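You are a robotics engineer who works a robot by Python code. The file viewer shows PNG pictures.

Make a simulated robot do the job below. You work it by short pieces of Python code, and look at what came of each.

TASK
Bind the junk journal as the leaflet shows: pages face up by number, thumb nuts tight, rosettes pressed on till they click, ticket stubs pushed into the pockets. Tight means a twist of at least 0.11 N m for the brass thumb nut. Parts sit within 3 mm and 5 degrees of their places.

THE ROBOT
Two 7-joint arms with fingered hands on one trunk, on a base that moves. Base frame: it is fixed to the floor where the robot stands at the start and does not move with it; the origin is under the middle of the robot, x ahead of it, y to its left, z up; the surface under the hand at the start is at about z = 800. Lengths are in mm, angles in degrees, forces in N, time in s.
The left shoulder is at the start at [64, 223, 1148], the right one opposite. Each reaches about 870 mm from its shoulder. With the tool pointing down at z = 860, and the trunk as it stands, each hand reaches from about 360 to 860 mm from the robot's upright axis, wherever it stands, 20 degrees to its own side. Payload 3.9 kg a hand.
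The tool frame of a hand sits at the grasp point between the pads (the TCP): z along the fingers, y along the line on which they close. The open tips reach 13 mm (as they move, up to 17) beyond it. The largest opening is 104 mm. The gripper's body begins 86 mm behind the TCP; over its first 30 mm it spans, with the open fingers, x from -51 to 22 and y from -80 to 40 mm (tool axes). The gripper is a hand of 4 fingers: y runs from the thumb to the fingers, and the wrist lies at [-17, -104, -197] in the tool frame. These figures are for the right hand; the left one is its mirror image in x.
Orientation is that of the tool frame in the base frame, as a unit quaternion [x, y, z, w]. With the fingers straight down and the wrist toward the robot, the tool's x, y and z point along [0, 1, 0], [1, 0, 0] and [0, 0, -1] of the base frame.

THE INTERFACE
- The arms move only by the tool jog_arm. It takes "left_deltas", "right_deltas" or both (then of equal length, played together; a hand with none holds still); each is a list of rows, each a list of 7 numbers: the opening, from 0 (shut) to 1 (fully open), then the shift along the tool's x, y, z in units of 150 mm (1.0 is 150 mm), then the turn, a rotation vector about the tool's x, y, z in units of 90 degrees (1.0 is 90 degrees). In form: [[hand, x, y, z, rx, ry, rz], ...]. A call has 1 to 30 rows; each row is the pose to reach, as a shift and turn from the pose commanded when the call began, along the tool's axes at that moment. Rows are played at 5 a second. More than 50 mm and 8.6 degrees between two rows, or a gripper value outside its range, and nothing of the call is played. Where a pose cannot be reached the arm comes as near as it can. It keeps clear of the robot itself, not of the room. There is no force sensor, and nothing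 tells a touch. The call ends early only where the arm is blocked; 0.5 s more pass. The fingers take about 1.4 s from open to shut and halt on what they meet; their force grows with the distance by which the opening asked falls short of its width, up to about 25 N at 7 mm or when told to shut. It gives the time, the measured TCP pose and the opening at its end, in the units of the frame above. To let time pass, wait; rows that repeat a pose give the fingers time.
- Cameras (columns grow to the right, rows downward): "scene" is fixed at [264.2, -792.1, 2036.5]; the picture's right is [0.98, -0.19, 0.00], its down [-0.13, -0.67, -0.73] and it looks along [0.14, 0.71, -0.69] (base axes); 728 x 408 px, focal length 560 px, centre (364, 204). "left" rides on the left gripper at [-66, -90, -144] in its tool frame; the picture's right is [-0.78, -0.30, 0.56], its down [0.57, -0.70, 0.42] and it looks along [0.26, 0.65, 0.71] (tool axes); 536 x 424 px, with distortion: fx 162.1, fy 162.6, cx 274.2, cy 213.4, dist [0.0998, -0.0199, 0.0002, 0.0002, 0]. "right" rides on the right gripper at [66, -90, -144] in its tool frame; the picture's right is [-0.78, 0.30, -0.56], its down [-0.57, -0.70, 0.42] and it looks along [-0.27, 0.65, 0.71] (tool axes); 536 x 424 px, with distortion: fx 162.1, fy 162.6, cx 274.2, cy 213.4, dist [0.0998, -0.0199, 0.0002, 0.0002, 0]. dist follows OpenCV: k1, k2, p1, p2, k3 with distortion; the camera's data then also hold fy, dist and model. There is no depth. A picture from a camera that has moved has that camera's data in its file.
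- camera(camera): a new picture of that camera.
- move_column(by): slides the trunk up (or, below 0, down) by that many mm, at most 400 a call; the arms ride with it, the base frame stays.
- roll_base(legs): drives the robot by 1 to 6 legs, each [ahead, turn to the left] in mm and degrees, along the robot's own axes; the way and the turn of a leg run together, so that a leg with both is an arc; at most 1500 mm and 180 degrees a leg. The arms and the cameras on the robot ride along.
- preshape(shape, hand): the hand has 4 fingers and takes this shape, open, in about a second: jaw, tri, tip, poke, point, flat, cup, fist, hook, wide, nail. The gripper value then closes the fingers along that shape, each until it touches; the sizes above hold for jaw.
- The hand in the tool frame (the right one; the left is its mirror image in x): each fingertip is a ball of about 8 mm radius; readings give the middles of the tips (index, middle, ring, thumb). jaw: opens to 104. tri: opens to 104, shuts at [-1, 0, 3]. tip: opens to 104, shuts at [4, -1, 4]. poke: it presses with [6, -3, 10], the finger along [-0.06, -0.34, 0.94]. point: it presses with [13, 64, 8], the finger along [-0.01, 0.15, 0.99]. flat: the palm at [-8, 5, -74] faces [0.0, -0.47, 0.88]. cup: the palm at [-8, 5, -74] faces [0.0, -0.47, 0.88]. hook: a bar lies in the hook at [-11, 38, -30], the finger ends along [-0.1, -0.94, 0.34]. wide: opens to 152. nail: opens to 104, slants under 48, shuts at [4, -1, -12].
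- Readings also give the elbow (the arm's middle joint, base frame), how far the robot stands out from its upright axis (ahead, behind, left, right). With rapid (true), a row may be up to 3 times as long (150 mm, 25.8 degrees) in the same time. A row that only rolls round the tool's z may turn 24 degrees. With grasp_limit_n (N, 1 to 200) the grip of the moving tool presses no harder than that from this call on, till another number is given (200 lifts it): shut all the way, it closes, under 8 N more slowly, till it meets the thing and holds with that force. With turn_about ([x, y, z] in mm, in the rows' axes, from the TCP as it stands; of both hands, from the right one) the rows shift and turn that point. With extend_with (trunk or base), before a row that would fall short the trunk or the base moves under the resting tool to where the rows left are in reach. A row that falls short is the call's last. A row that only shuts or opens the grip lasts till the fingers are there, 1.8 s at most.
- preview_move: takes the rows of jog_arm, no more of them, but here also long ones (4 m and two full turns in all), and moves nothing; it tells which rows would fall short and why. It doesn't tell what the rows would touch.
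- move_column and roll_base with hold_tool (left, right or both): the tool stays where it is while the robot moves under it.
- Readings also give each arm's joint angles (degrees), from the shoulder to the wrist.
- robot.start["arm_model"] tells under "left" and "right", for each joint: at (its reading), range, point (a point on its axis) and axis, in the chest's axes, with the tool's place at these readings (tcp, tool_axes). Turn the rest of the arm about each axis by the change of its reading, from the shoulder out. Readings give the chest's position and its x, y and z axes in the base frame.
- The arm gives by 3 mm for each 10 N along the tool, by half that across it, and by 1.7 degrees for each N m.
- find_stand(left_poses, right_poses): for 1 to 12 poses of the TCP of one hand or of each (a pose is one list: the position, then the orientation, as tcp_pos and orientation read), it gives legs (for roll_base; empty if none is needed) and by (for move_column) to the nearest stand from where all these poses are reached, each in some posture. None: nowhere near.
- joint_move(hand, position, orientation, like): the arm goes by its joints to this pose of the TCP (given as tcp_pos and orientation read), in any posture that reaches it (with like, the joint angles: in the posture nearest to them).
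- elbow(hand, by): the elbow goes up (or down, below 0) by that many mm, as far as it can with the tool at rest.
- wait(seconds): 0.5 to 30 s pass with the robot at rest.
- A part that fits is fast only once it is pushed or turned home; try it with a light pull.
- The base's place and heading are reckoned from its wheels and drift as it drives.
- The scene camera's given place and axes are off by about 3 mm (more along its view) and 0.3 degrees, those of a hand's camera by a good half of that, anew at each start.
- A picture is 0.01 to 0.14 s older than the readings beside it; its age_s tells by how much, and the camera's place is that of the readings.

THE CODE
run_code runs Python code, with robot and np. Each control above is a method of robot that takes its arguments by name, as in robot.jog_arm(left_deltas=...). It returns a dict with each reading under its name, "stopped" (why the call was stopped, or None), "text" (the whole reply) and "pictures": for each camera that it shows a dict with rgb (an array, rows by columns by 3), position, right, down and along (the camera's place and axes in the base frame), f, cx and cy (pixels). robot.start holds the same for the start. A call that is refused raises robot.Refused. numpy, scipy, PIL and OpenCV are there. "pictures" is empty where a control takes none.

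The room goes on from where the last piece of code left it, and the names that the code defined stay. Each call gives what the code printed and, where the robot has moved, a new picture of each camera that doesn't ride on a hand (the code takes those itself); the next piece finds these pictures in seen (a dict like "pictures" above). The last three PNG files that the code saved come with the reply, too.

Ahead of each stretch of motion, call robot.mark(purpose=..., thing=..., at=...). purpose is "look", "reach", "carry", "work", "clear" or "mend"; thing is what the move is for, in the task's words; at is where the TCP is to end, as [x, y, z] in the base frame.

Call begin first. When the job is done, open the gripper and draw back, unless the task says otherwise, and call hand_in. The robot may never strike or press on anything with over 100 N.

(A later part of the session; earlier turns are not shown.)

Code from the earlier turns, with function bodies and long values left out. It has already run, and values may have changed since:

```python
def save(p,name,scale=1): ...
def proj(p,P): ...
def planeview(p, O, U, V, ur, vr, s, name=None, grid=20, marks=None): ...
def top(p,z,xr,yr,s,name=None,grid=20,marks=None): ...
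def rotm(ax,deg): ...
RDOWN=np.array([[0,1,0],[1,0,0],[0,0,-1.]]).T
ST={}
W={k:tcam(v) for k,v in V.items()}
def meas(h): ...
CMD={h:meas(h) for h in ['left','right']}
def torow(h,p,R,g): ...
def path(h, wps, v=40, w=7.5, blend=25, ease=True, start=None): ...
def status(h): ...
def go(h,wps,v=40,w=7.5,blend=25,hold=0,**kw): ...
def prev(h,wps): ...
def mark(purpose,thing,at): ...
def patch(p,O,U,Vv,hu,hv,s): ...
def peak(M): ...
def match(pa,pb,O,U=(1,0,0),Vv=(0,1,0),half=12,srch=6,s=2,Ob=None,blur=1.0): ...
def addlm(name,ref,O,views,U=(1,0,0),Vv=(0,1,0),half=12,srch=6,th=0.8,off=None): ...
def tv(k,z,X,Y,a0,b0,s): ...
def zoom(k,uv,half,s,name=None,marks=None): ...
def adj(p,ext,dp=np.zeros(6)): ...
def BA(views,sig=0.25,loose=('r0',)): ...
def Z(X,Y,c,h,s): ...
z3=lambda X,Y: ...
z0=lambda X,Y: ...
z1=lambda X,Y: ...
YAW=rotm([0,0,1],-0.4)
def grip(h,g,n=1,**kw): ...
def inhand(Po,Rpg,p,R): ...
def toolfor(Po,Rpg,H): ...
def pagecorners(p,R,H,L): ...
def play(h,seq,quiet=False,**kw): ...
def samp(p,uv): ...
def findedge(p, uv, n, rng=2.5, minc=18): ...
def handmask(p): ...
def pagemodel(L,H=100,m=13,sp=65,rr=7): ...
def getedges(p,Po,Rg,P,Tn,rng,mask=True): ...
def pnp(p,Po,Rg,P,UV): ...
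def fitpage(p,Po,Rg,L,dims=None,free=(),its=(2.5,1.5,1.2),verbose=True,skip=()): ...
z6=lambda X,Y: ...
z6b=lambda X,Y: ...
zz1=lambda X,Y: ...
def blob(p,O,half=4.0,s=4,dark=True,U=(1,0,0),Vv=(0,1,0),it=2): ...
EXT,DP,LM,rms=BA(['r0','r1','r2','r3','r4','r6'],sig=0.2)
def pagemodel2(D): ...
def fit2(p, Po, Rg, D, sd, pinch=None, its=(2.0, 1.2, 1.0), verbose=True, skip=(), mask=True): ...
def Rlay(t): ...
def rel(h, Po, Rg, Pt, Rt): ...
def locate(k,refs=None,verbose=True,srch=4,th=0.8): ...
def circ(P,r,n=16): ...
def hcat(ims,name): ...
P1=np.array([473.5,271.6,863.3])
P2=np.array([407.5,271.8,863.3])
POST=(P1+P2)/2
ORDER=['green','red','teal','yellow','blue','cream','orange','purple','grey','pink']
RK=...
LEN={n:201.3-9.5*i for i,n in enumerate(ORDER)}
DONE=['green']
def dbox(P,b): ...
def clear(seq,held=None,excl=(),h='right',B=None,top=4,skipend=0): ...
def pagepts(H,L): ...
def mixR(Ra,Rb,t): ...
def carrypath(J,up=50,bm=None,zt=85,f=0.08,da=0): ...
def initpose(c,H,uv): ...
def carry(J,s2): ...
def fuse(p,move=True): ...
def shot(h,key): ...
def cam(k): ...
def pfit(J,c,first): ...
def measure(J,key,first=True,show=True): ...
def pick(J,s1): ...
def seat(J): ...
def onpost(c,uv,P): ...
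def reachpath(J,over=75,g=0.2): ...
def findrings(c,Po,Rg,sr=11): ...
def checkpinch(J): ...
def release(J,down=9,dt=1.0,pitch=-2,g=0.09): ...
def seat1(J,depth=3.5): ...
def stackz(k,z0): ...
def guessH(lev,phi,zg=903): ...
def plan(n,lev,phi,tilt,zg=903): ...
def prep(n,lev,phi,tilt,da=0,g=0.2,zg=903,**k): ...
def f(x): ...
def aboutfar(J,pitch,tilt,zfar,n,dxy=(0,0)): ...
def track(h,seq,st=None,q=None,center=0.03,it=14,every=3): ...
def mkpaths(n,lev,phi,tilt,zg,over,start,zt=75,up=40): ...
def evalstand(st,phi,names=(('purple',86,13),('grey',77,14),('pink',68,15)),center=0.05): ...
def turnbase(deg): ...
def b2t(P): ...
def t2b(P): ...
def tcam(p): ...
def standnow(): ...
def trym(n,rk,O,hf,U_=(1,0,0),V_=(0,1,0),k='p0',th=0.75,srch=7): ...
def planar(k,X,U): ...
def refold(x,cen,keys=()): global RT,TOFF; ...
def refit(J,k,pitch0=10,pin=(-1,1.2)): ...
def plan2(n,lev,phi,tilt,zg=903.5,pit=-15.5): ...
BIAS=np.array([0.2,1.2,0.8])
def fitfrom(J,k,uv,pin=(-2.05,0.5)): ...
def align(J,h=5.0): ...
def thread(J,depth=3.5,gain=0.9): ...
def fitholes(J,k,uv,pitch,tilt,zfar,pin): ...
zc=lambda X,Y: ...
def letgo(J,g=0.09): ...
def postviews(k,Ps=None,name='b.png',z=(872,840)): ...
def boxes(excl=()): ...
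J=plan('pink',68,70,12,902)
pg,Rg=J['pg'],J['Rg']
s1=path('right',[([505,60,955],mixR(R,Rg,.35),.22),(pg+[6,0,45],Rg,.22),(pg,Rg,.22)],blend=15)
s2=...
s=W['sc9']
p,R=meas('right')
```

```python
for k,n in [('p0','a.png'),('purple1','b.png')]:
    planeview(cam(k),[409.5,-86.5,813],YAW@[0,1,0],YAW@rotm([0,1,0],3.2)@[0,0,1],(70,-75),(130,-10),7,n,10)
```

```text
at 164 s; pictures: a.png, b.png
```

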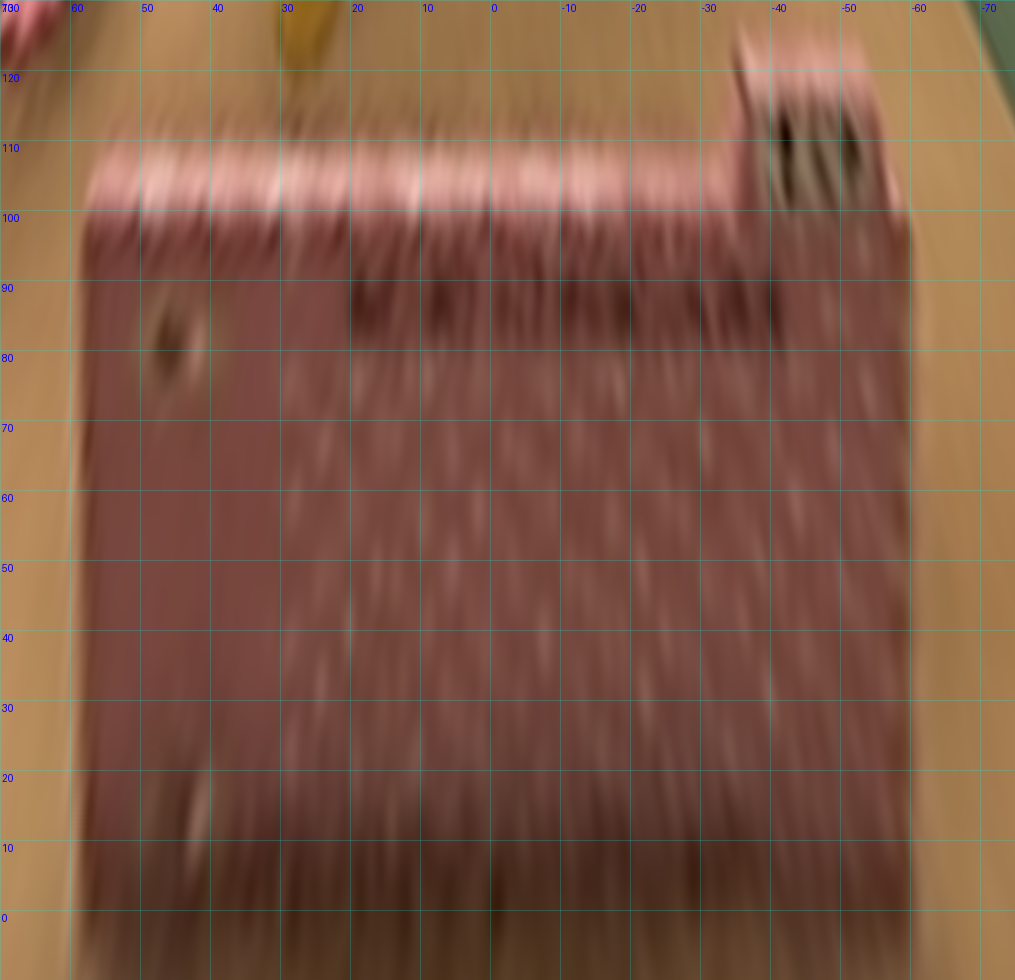

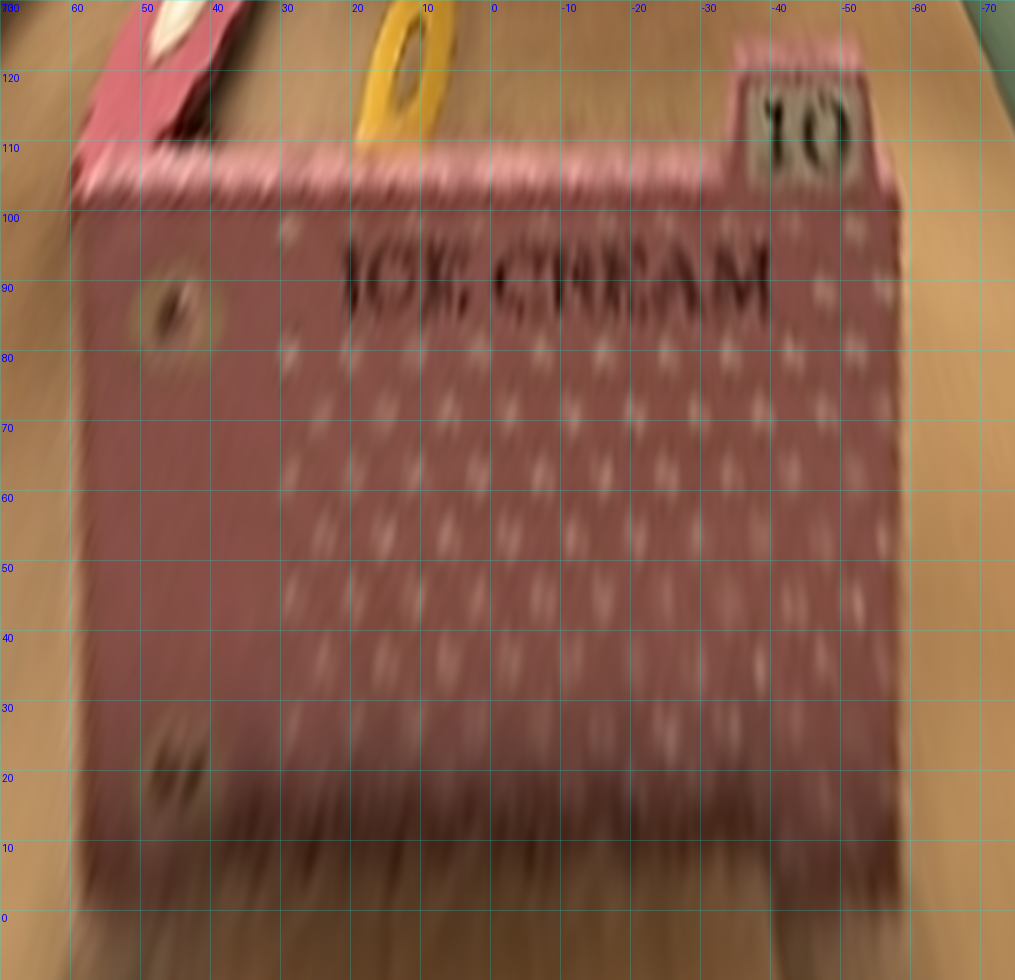

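```python
J=plan('pink',88,75,12,917.5); J['pg'][1]=-86.5-43.5; J['pg']=J['pg']-[0.2,1.2,0.8]+[0.3,0,0]; J['ph']=J['ph']+[0,-1,6]
p,R=CMD['right']; pg,Rg=J['pg'],J['Rg']
s1=path('right',[([505,60,960],mixR(R,Rg,.35),.22),(pg+[5,0,42],Rg,.22),(pg,Rg,.22)],blend=15)
s2=path('right',[(pg+[0,0,30],Rg,0),([480,0,980],mixR(Rg,J['Rh'],.3),0),(J['ph']+[8,-10,28],mixR(Rg,J['Rh'],.9),0),(J['ph'],J['Rh'],0)],start=(pg,Rg,0),blend=15)
print(len(s1),len(s2),pg,J['ph'])
clear(s1[:-3]); clear(s2,pagepts(J['H'],J['L']),excl=['pink'],top=6)
r=prev('right',(s1+s2)[:30]); print(track('right',s1+s2,every=0)); assert 'every row' in r['text']
mark('reach','page 10 (pink)',pg); play('right',s1); shot('right','pink0')
c=cam('pink0'); planeview(c,[409.5,-86.5,813],YAW@[0,1,0],YAW@rotm([0,1,0],3.2)@[0,0,1],(70,-75),(130,-10),6,'a.png',10)
zoom('pink0',(255,245),(80,65),6,'b.png')
```

```text
11 14 [ 414.1 -131.2  916.7] [493.84 184.26 904.11]
[(('hand', 'pink'), (34.9, 6)), (('hand', 'pinktab'), (36.8, 6)), (('hand', 'stack'), (50.3, 0)), (('hand', 'cover'), (54.1, 0))]
[(('held', 'post0'), (22.7, 12)), (('held', 'post1'), (22.7, 12)), (('held', 'stack'), (25.7, 2)), (('held', 'rosR'), (27.8, 1)), (('hand', 'stack'), (29.0, 12)), (('hand', 'board'), (37.5, 12))]
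every row is in reach
right fingertips at the last pose, as now bent (base frame): [[383.0, 368.0, 885.0], [385.0, 349.0, 887.0], [391.0, 330.0, 889.0], [380.0, 363.0, 923.0]]
(np.float64(6.584226474109968), np.float64(6.834847355290804e-13), array([  82.57,    4.71,  -89.1 ,   32.58,  -53.32,  108.42, -130.3 ]))
right tcp [ 414.01 -130.92  916.2 ] meas-cmd [-0.09  0.28 -0.5 ] rot [-0.14  0.12  0.02] gap 22.5 q [  45.  116.  -61.  136.  -90.   25. -146.] chest z 1142.5 t 166.4
at 166 s; pictures: scene, a.png, b.png
```

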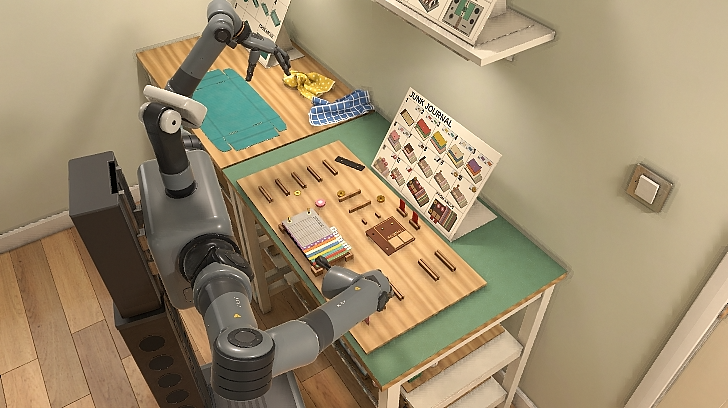

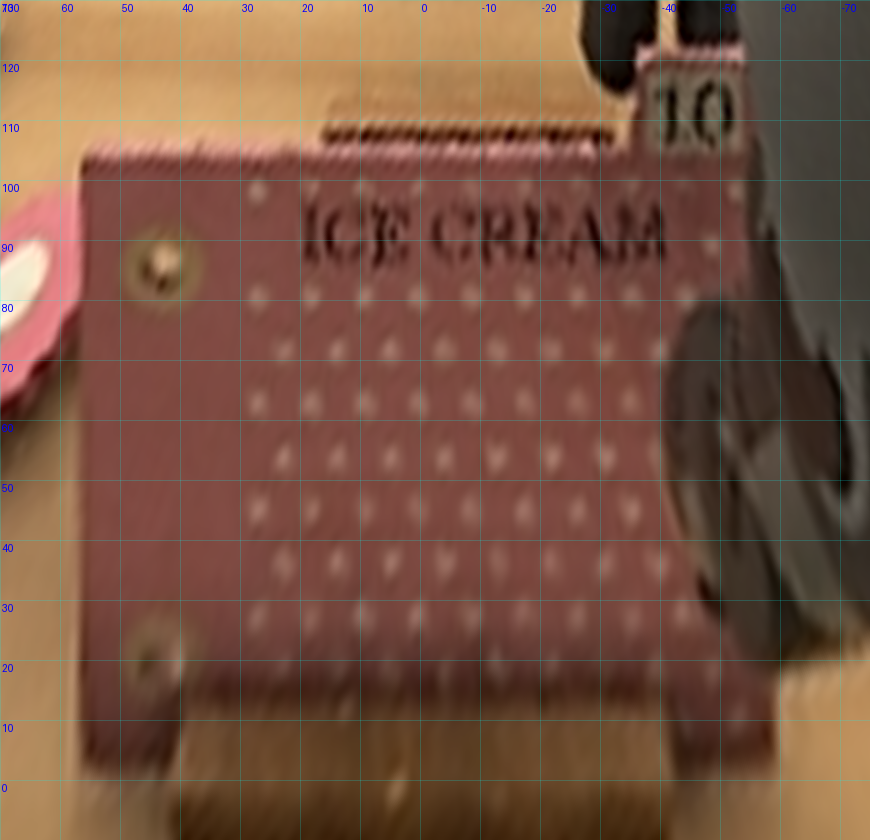

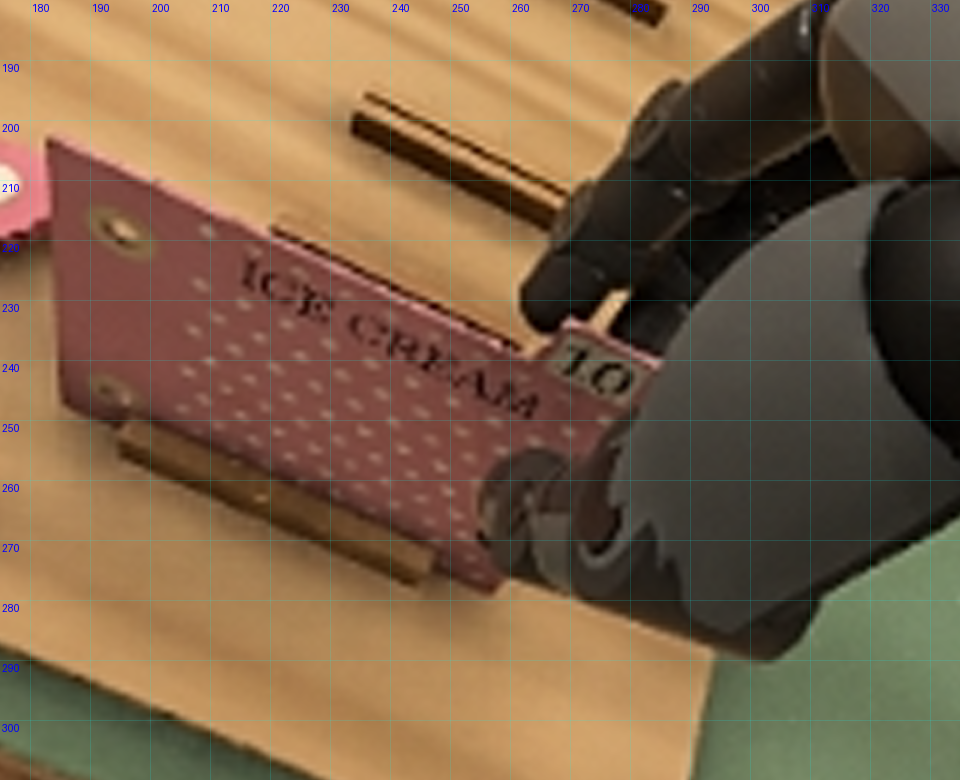

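```python
print(c['tcp'])
grip('right',0); shot('right','pink1'); checkpinch(J)
mark('carry','page 10 (pink)',J['ph']-[0,0,28])
play('right',s2); shot('right','pink2'); print(ST['right_fingertips'])
c=cam('pink2'); zoom('pink2',(240,240),(80,65),7,'b.png',proj(c,np.array([c['tcp']+c['R']@(J['H'][0]+J['H'][1][:,0]*s) for s in (33,-33)])))
```

```text
[ 413.21 -131.5   916.63]
right tcp [ 414.34 -131.17  916.3 ] meas-cmd [ 0.24  0.03 -0.4 ] rot [0.02 0.08 0.01] gap 0.0 q [  45.  116.  -61.  136.  -90.   25. -146.] chest z 1142.5 t 168.3
[[6.7, 5.3, 5.4], [-10.5, 5.5, 4.0], [-28.9, -0.9, -0.3], [-1.5, -6.7, 1.9]]
right tcp [493.64 185.93 904.2 ] meas-cmd [-0.2   1.67  0.09] rot [ 0.06  0.37 -0.44] gap 0.0 q [  79.    4.  -79.   32.  -64.  111. -129.] chest z 1144.5 t 171.5
[[7.5, 4.3, 3.8], [-10.5, 5.5, 4.0], [-28.9, -0.9, -0.3], [-1.0, -5.4, 2.6]]
at 172 s; pictures: scene, b.png
```

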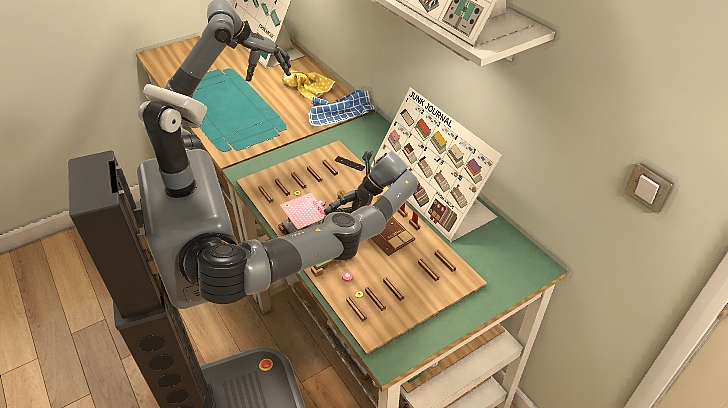

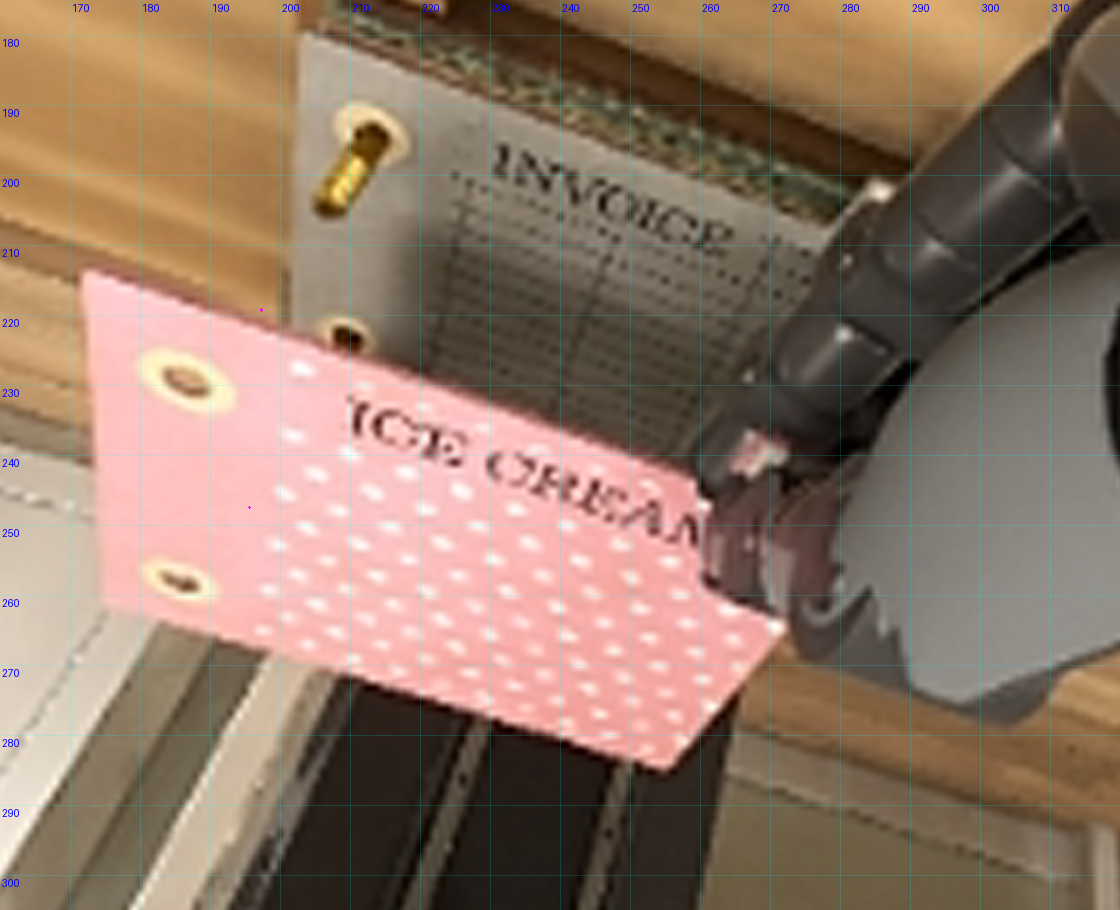

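```python
zc=lambda X,Y:Z(X,Y,(240,240),(80,65),7)
o=fitfrom(J,'pink2',np.array([zc(186,381),zc(180,582)]),(-2.0,0.6))
ims=[]
for k in ['blue5','orange2','purple2','pink2']:
    c=cam(k); d=P1-c['position']; u=np.array([d[1],-d[0],0]); u/=np.linalg.norm(u); print(k,u,np.degrees(np.arctan2(-d[2],np.linalg.norm(d[:2]))).round(1))
    ims.append(planeview(c,P1*[1,1,0],u,[0,0,1],(-10,10),(872,830),16,None,5))
hcat(ims,'b.png')
```

```text
[-1.26 -0.47  1.07 -0.04  0.02 -0.01]
fit [441.71 274.86 906.34] sd [0.82 0.24 0.41] rot [-0.37  0.97 -1.58] pinch y -1.73 {'m': 14.1, 'r': 103.8, 'hb': 52.9, 'r1': 7.0, 'r2': 6.9} {'bot': (28, 0.08), 'left': (24, 0.1), 'right': (11, 0.01), 'ring-1': (23, 0.1), 'ring1': (21, 0.01)}
far [474.69 273.95 905.78] near [408.73 275.77 906.89] tcp-cmd [-1.35  0.76  0.62]
tcp in page [ 53.26 -88.4   -1.3 ] rel [ 7.07  5.88 -5.26]
blue5 [0.4  0.92 0.  ] 36.1
orange2 [0.29 0.96 0.  ] 39.5
purple2 [0.37 0.93 0.  ] 39.2
pink2 [0.3  0.95 0.  ] 38.7
at 172 s; pictures: a.png, b.png
```

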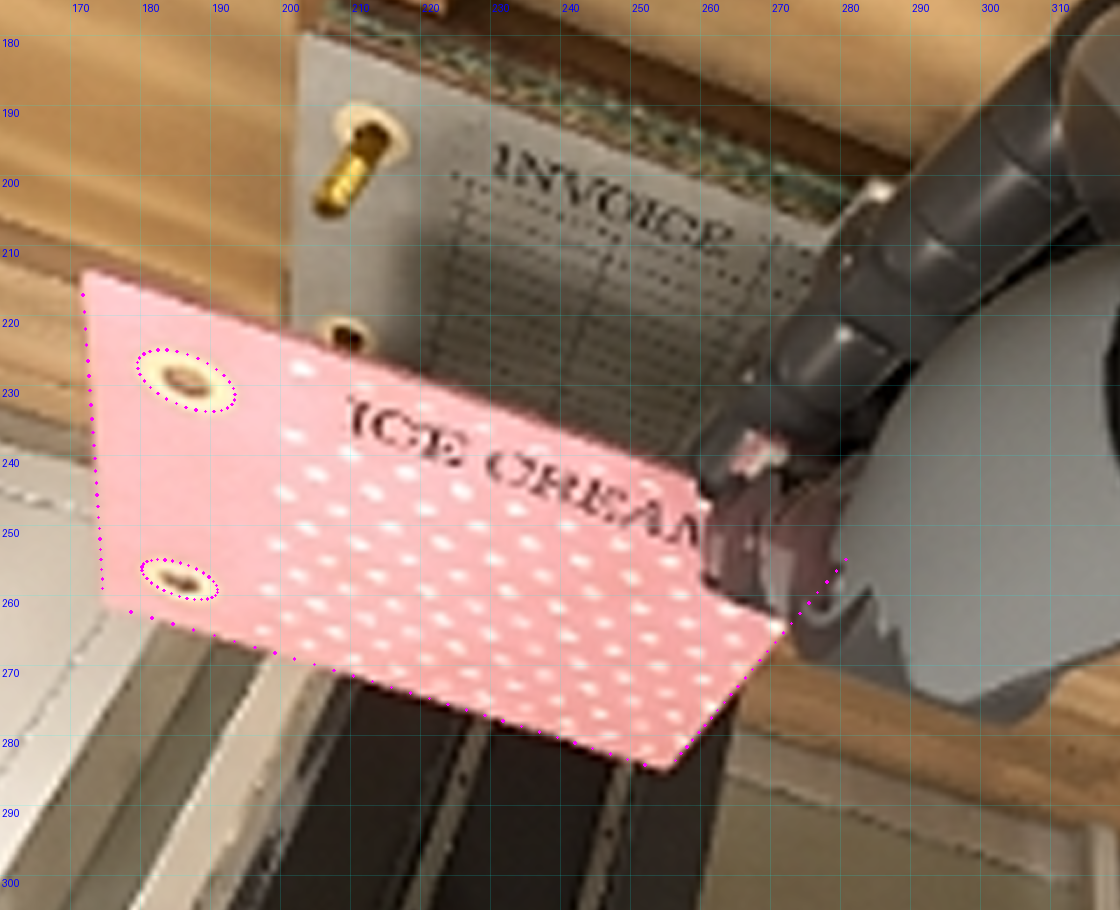

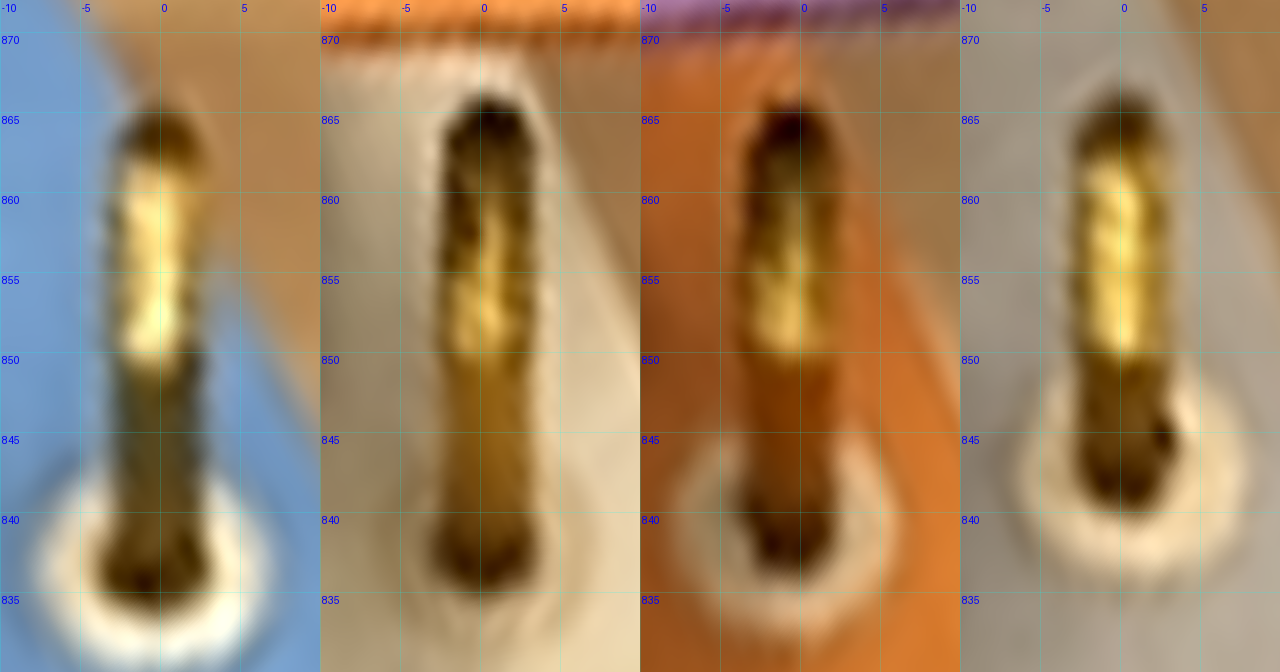

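```python
AIM=np.array([-0.5,0.3,0]); J['tilt']=12
p,R=rel('right',J['Po'],J['Rp'],POST+AIM+[0,0,5.5],Rlay(12)); print(p)
r=prev('right',[(p,R,0),(p-[0,0,9],R,0)]); assert 'every row' in r['text']
p0,R0=CMD['right']; d=p-p0
play('right',[(p0+d*[f,f,g_],mixR(R0,R,f),0) for f,g_ in [(.3,.2),(.65,.45),(.9,.7),(1,.92),(1,1)]])
shot('right','pink3'); locate('pink3',verbose=False); c=cam('pink3')
uv=proj(c,np.array([c['tcp']+c['R']@(J['H'][0]+J['H'][1][:,0]*s) for s in (33,-33)]))
o=fitfrom(J,'pink3',uv,(-1.9,0.4)); J['c']=cam('pink3'); print(J['Po']-POST)
```

```text
[494.34 184.24 885.47]
every row is in reach
right fingertips at the last pose, as now bent (base frame): [[382.0, 367.0, 870.0], [384.0, 350.0, 874.0], [389.0, 335.0, 885.0], [382.0, 363.0, 882.0]]
right tcp [495.08 185.21 885.9 ] meas-cmd [0.74 0.97 0.43] rot [ 0.04  0.18 -0.32] gap 0.0 q [  82.   -5.  -84.   20.  -68.  115. -129.] chest z 1144.5 t 172.9
[-0.87  0.11  0.21 -0.02 -0.01 -0.01]
fit [440.54 271.97 868.32] sd [0.66 0.12 0.37] rot [-12.55   0.05  -0.18] pinch y -1.74 {'m': 14.1, 'r': 103.7, 'hb': 52.3, 'r1': 7.0, 'r2': 6.8} {'bot': (28, 0.09), 'left': (24, 0.1), 'right': (12, 0.02), 'ring-1': (20, 0.2), 'ring1': (18, 0.07)}
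far [473.54 271.86 868.31] near [407.54 272.08 868.34] tcp-cmd [-0.68  0.77  0.79]
tcp in page [ 53.4  -88.61  -1.32] rel [ 6.5   6.05 -5.32]
[0.04 0.27 5.02]
at 173 s; pictures: scene, a.png
```

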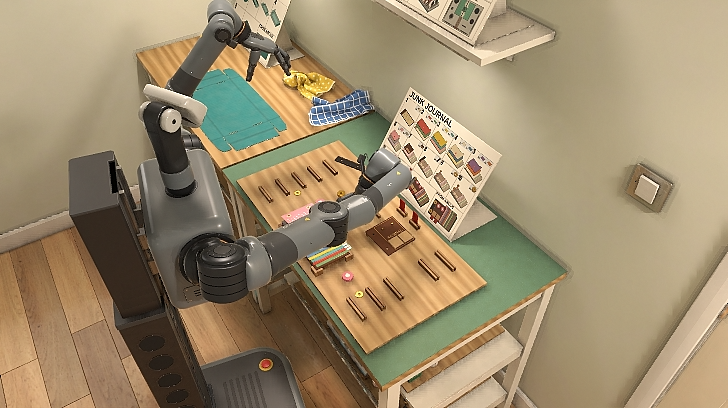

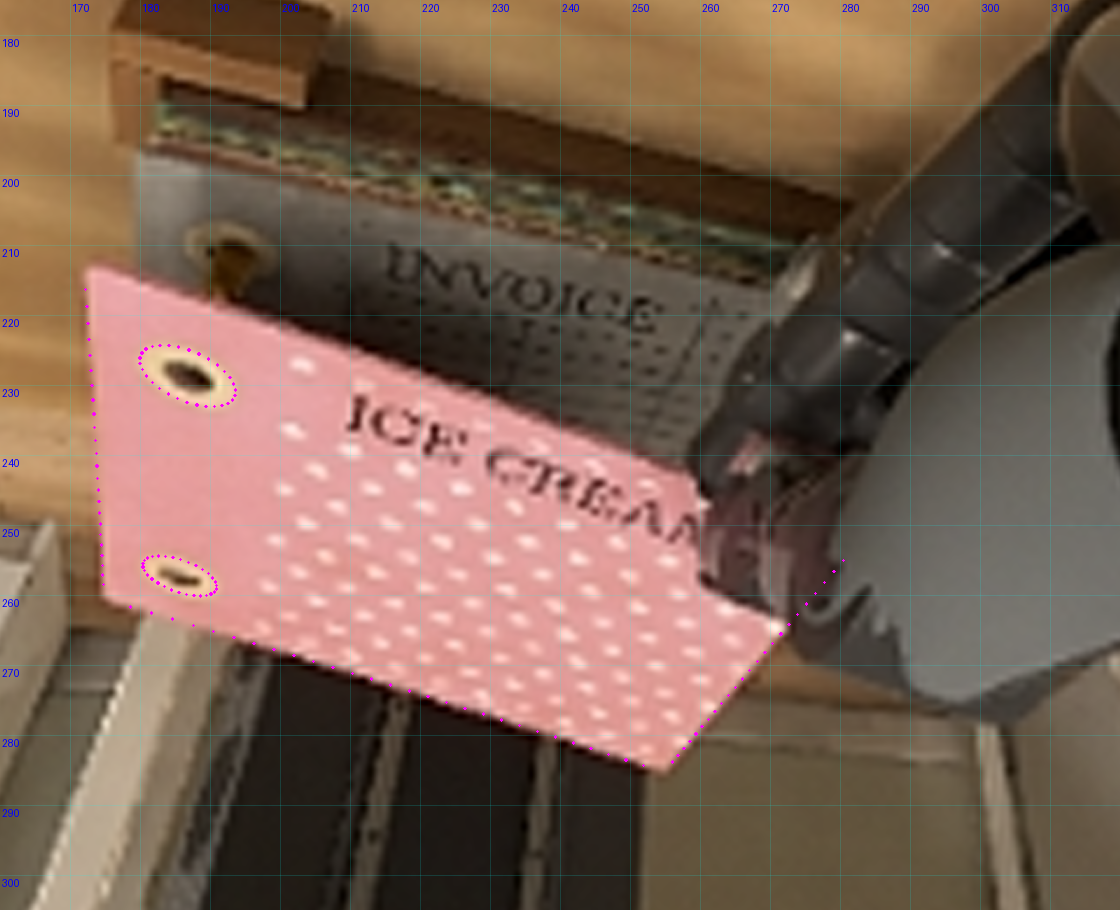

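```python
p,R=CMD['right']; p=p+[-0.45,0,0]; dz=8.2
seq=[(p-[0,0,dz*f],R,0) for f in (0.05,0.25,0.45,0.65,0.85,1.0)]
r=prev('right',seq); assert 'every row' in r['text']
play('right',seq); shot('right','pink4'); print(ST['right_fingertips'])
cen=proj(J['c'],J['Po']); hcat([zoom('pink3',cen,(28,38),10),zoom('pink4',cen,(28,38),10)],'b.png')
```

```text
every row is in reach
right fingertips at the last pose, as now bent (base frame): [[381.0, 367.0, 871.0], [384.0, 349.0, 874.0], [389.0, 335.0, 886.0], [382.0, 364.0, 884.0]]
right tcp [494.29 184.89 877.9 ] meas-cmd [0.41 0.65 0.63] rot [ 0.07  0.09 -0.36] gap 0.0 q [  83.   -6.  -92.   18.  -61.  114. -130.] chest z 1145.7 t 174.4
[[7.5, 4.3, 3.8], [-10.5, 5.5, 4.0], [-28.9, -0.9, -0.3], [-0.5, -7.1, 1.5]]
at 174 s; pictures: scene, b.png
```

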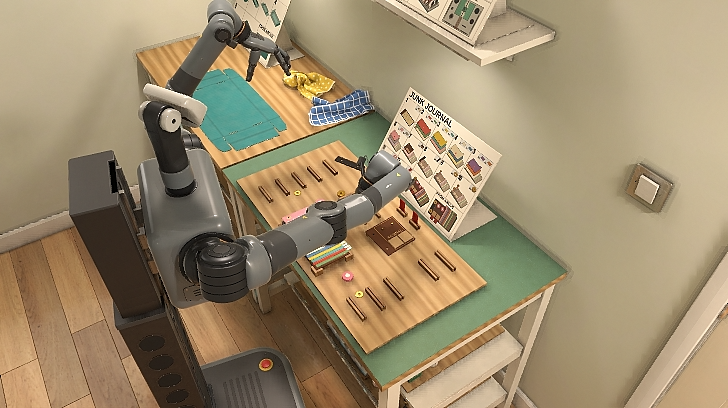

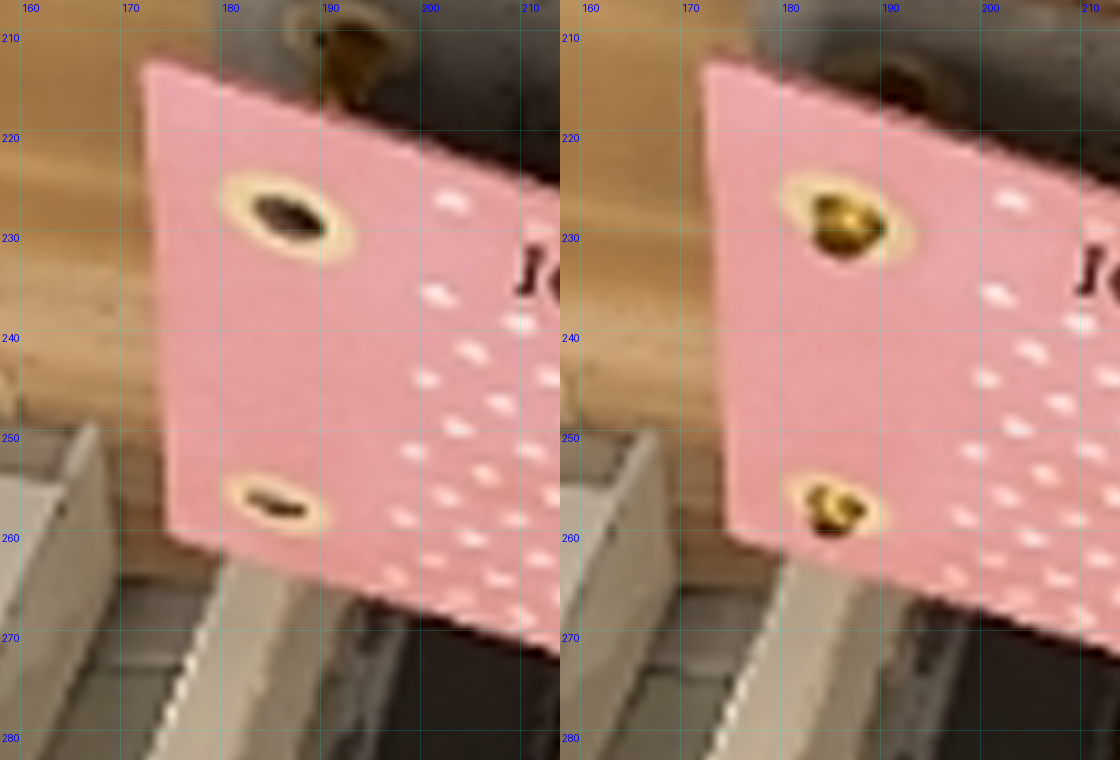

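```python
p0,R0=CMD['right']; Pn=np.r_[(POST+AIM)[:2],860.1]
p,R=rel('right',Pn,Rlay(12),Pn-[0,0,4.5],rotm([0,1,0],-3.5)@Rlay(12.5)); print(p)
s0=[(p0+(p-p0)*t,mixR(R0,R,t),0) for t in(.5,1)]
R2=rotm([0,1,0],-9)@R; R3=rotm([0,1,0],-20)@R
sq=path('right',[(p+[20,-26,1],R2,.09),(p+[30,-45,35],R3,.2)],v=14,w=5,blend=6,start=(p,R,.09))
r=prev('right',s0+sq); assert 'every row' in r['text']
play('right',s0,quiet=True)
mark('clear','page 10 (pink)',sq[-1][0]); grip('right',0.09); DONE.append('pink'); play('right',sq)
shot('right','pink5'); save(W['pink5'],'a.png',2); zoom('pink5',(230,235),(110,95),4,'c.png')
```

```text
[492.69 184.4  876.79]
every row is in reach
right fingertips at the last pose, as now bent (base frame): [[428.0, 338.0, 905.0], [429.0, 320.0, 907.0], [430.0, 303.0, 917.0], [423.0, 332.0, 917.0]]
right tcp [493.72 186.11 876.3 ] meas-cmd [ 1.03  1.71 -0.49] rot [-0.15 -0.07 -0.23] gap 10.0 q [  86.   -0.  -99.   29.  -53.  107. -126.] chest z 1146.1 t 176.4
[[8.2, 11.8, 3.9], [-11.1, 12.5, 3.7], [-30.4, 12.4, -0.1], [-0.1, -13.4, 1.8]]
right tcp [522.66 139.94 910.6 ] meas-cmd [-0.03  0.55 -1.19] rot [-0.06  0.12  0.  ] gap 18.5 q [  94.   21.  -95.   59.  -61.   91. -118.] chest z 1146.1 t 178.1
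at 178 s; pictures: scene, a.png, c.png
```

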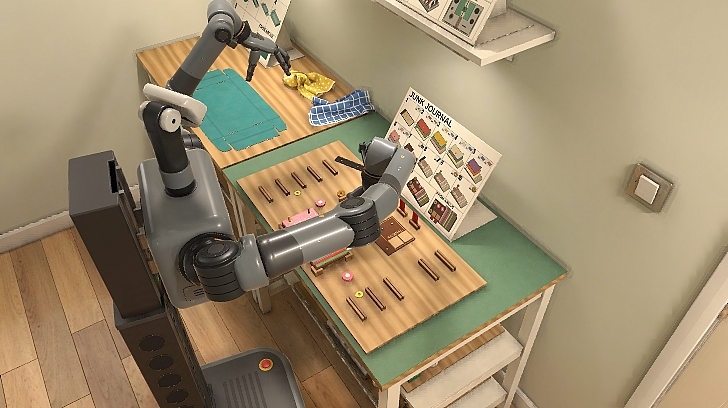

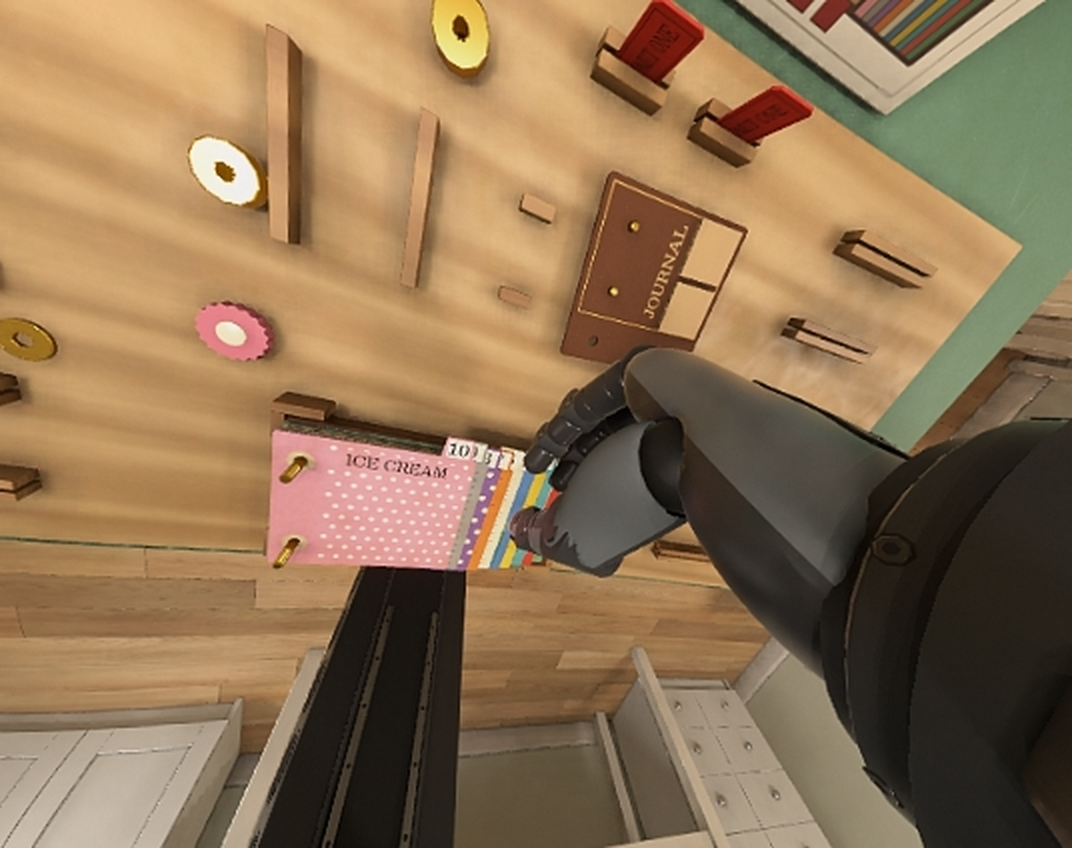

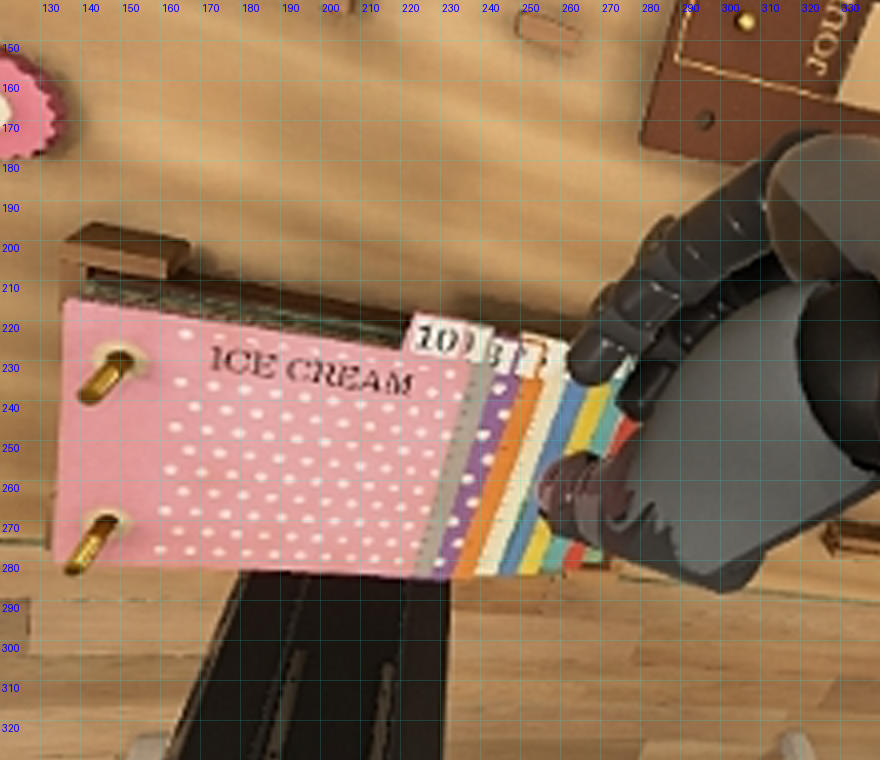

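```python
for k in ['pink5']: locate(k,srch=4)
n=np.cross(LM['stud1']-LM['stud2'],LM['ch1']-LM['ch2']); n/=np.linalg.norm(n); n*=np.sign(n[2]); print(n)
ex=(LM['ch1']-LM['ch2']); ex/=np.linalg.norm(ex); ey=np.cross(n,ex); CO=(LM['ch1']+LM['ch2'])/2; RC=np.c_[ex,ey,n]; print(CO,RC)
hcat([planeview(cam(k),CO,-ey,ex,(-25,105),(65,-65),4.5,None,10) for k in ['r10','pink5','r3']],'a.png')
zoom('p0',(205,193),(42,32),14,'b.png')
hcat([zoom('lp0',(480,115),(52,35),7),zoom('r0',(60,172),(60,45),6)],'c.png')
```

```text
locate [-0.3   0.37  1.06  0.04  0.03 -0.02] {'ros': (0.06, -0.05), 'blk': (0.0, -0.1), 'rail': (0.16, -0.21), 'rail2': (-0.67, -0.04), 'ch1': (-0.01, 0.17), 'jig': (0.14, 0.14), 'jig2': (-0.12, 0.17), 'cc': (-0.02, -0.06), 'gold': (-0.1, 0.08)}
[-0.01 -0.09  1.  ]
[599.5   74.74 818.98] [[-0.07 -1.   -0.01]
 [ 0.99 -0.07 -0.09]
 [ 0.09 -0.02  1.  ]]
at 178 s; pictures: a.png, b.png, c.png
```

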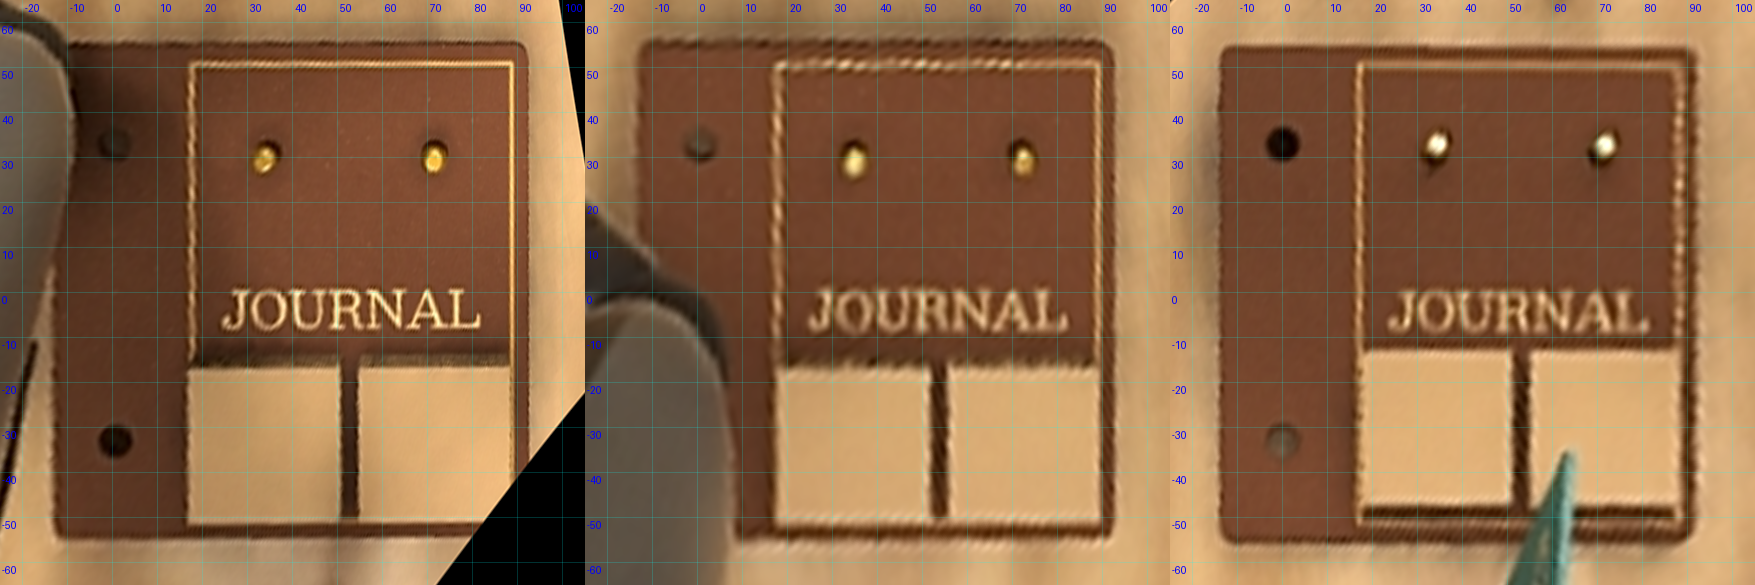

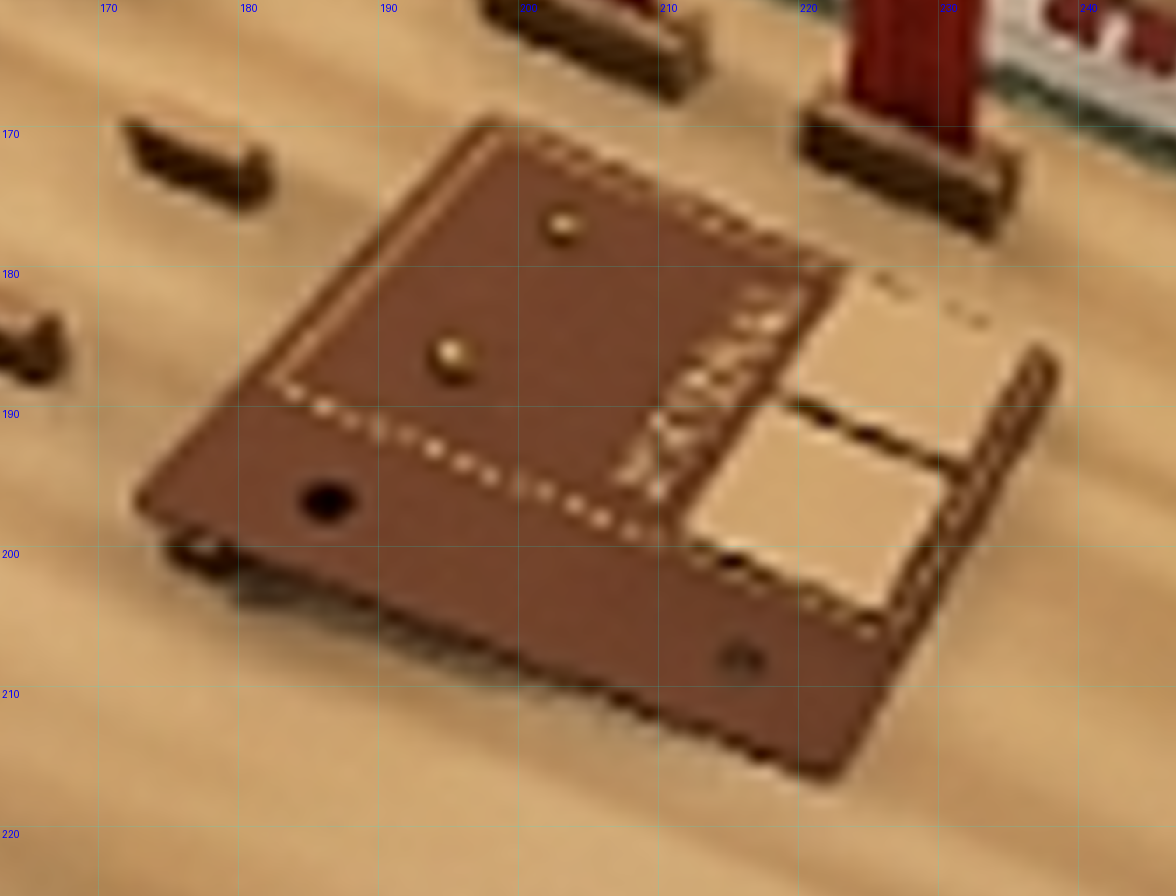

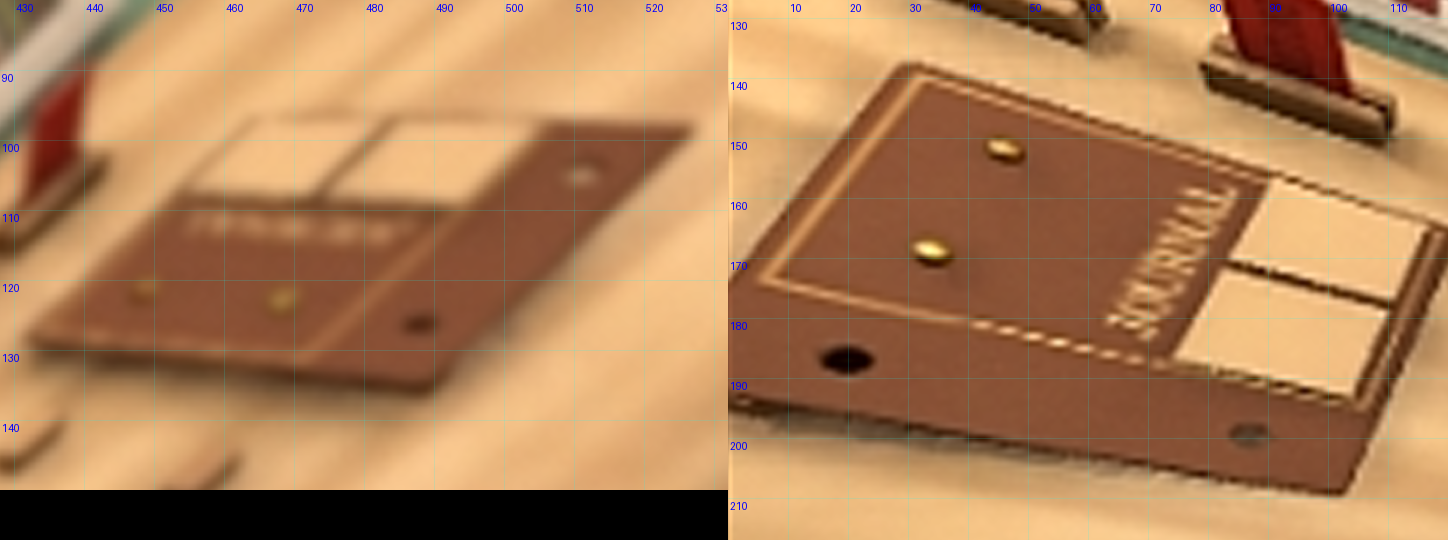

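```python
def Ryaw(d): return rotm([0,0,1],d)@RDOWN
yc=np.degrees(np.arctan2(-RC[1,1],-RC[0,1])); print('cover yaw',yc)
pc=CO+RC@np.array([18,-39,0]); print(pc)
ql=np.array(ST['left_joint angles'])
seq=path('left',[(pc+[0,0,110],Ryaw(yc),1),(pc+[0,0,4],Ryaw(yc),1),(pc+[0,0,70],Ryaw(yc),1),([460,225,900],Ryaw(-90),1),([458,232,855],Ryaw(-90),1),([458,232,920],Ryaw(-90),1),([730,430,900],Ryaw(20),1),([730,430,805],Ryaw(20),1),([730,430,900],Ryaw(20),1),([440,272,860],Ryaw(-90),1)])
print(track('left',seq,every=4)[:2])
ims=[top(cam(k),815,(680,780),(360,500),4.5,None,10) for k in ['orange1','p0']]
hcat(ims,'a.png'); top(cam('lp0'),815,(680,780),(360,500),4.5,'b.png',10)
```

```text
cover yaw 4.159301341941021
[637.06  95.45 821.23]
0 0.0 15 [ -19.   71.   63.  125.   88. -100.   15.] [ 197.  638. 1082.]
4 0.0 4 [-24.  83.  46. 140.  78. -82.  45.] [ 211.  644. 1134.]
8 0.0 5 [-24. 130.  27. 139.  72. -52.  88.] [ 291.  555. 1323.]
12 117.4 0 [-66. 147.  65. 120.  63. -62. 108.] [ 387.  485. 1288.]
16 267.2 0 [-66. 147.  58. 116.  55. -57. 121.] [ 387.  487. 1285.]
20 49.9 0 [-66. 147.  52. 127.  43. -40.  99.] [ 387.  489. 1282.]
24 0.0 7 [-51. 140.  31. 136.  36. -15.  76.] [ 351.  517. 1306.]
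28 0.0 3 [-30. 144.   3. 138.  25.  15.  61.] [ 319.  507. 1348.]
32 0.0 9 [-19. 138.  -9. 135.   7.  19.  78.] [ 289.  538. 1342.]
36 0.0 12 [-19. 135. -13. 130.   8.   6.  96.] [ 286.  549. 1333.]
40 0.0 7 [-29. 140.  -6. 124.  25.  -8. 107.] [ 310.  528. 1337.]
44 0.0 4 [-46. 143.  13. 112.  56. -26. 104.] [ 348.  511. 1317.]
48 0.0 1 [-60. 146.  22. 104.  55. -29. 111.] [ 375.  502. 1288.]
52 0.0 18 [-44. 129.  14. 120.  46. -25.  88.] [ 313.  566. 1289.]
56 0.0 11 [-22. 122.  -9. 133.  49. -13.  57.] [ 278.  590. 1283.]
60 0.0 5 [-22. 135. -16. 139.  40.   8.  46.] [ 291.  551. 1327.]
64 0.0 5 [-30. 138. -10. 139.  16.  18.  51.] [ 308.  540. 1327.]
(np.float64(0.0), np.float64(301.45362220828844))
at 178 s; pictures: a.png, b.png
```

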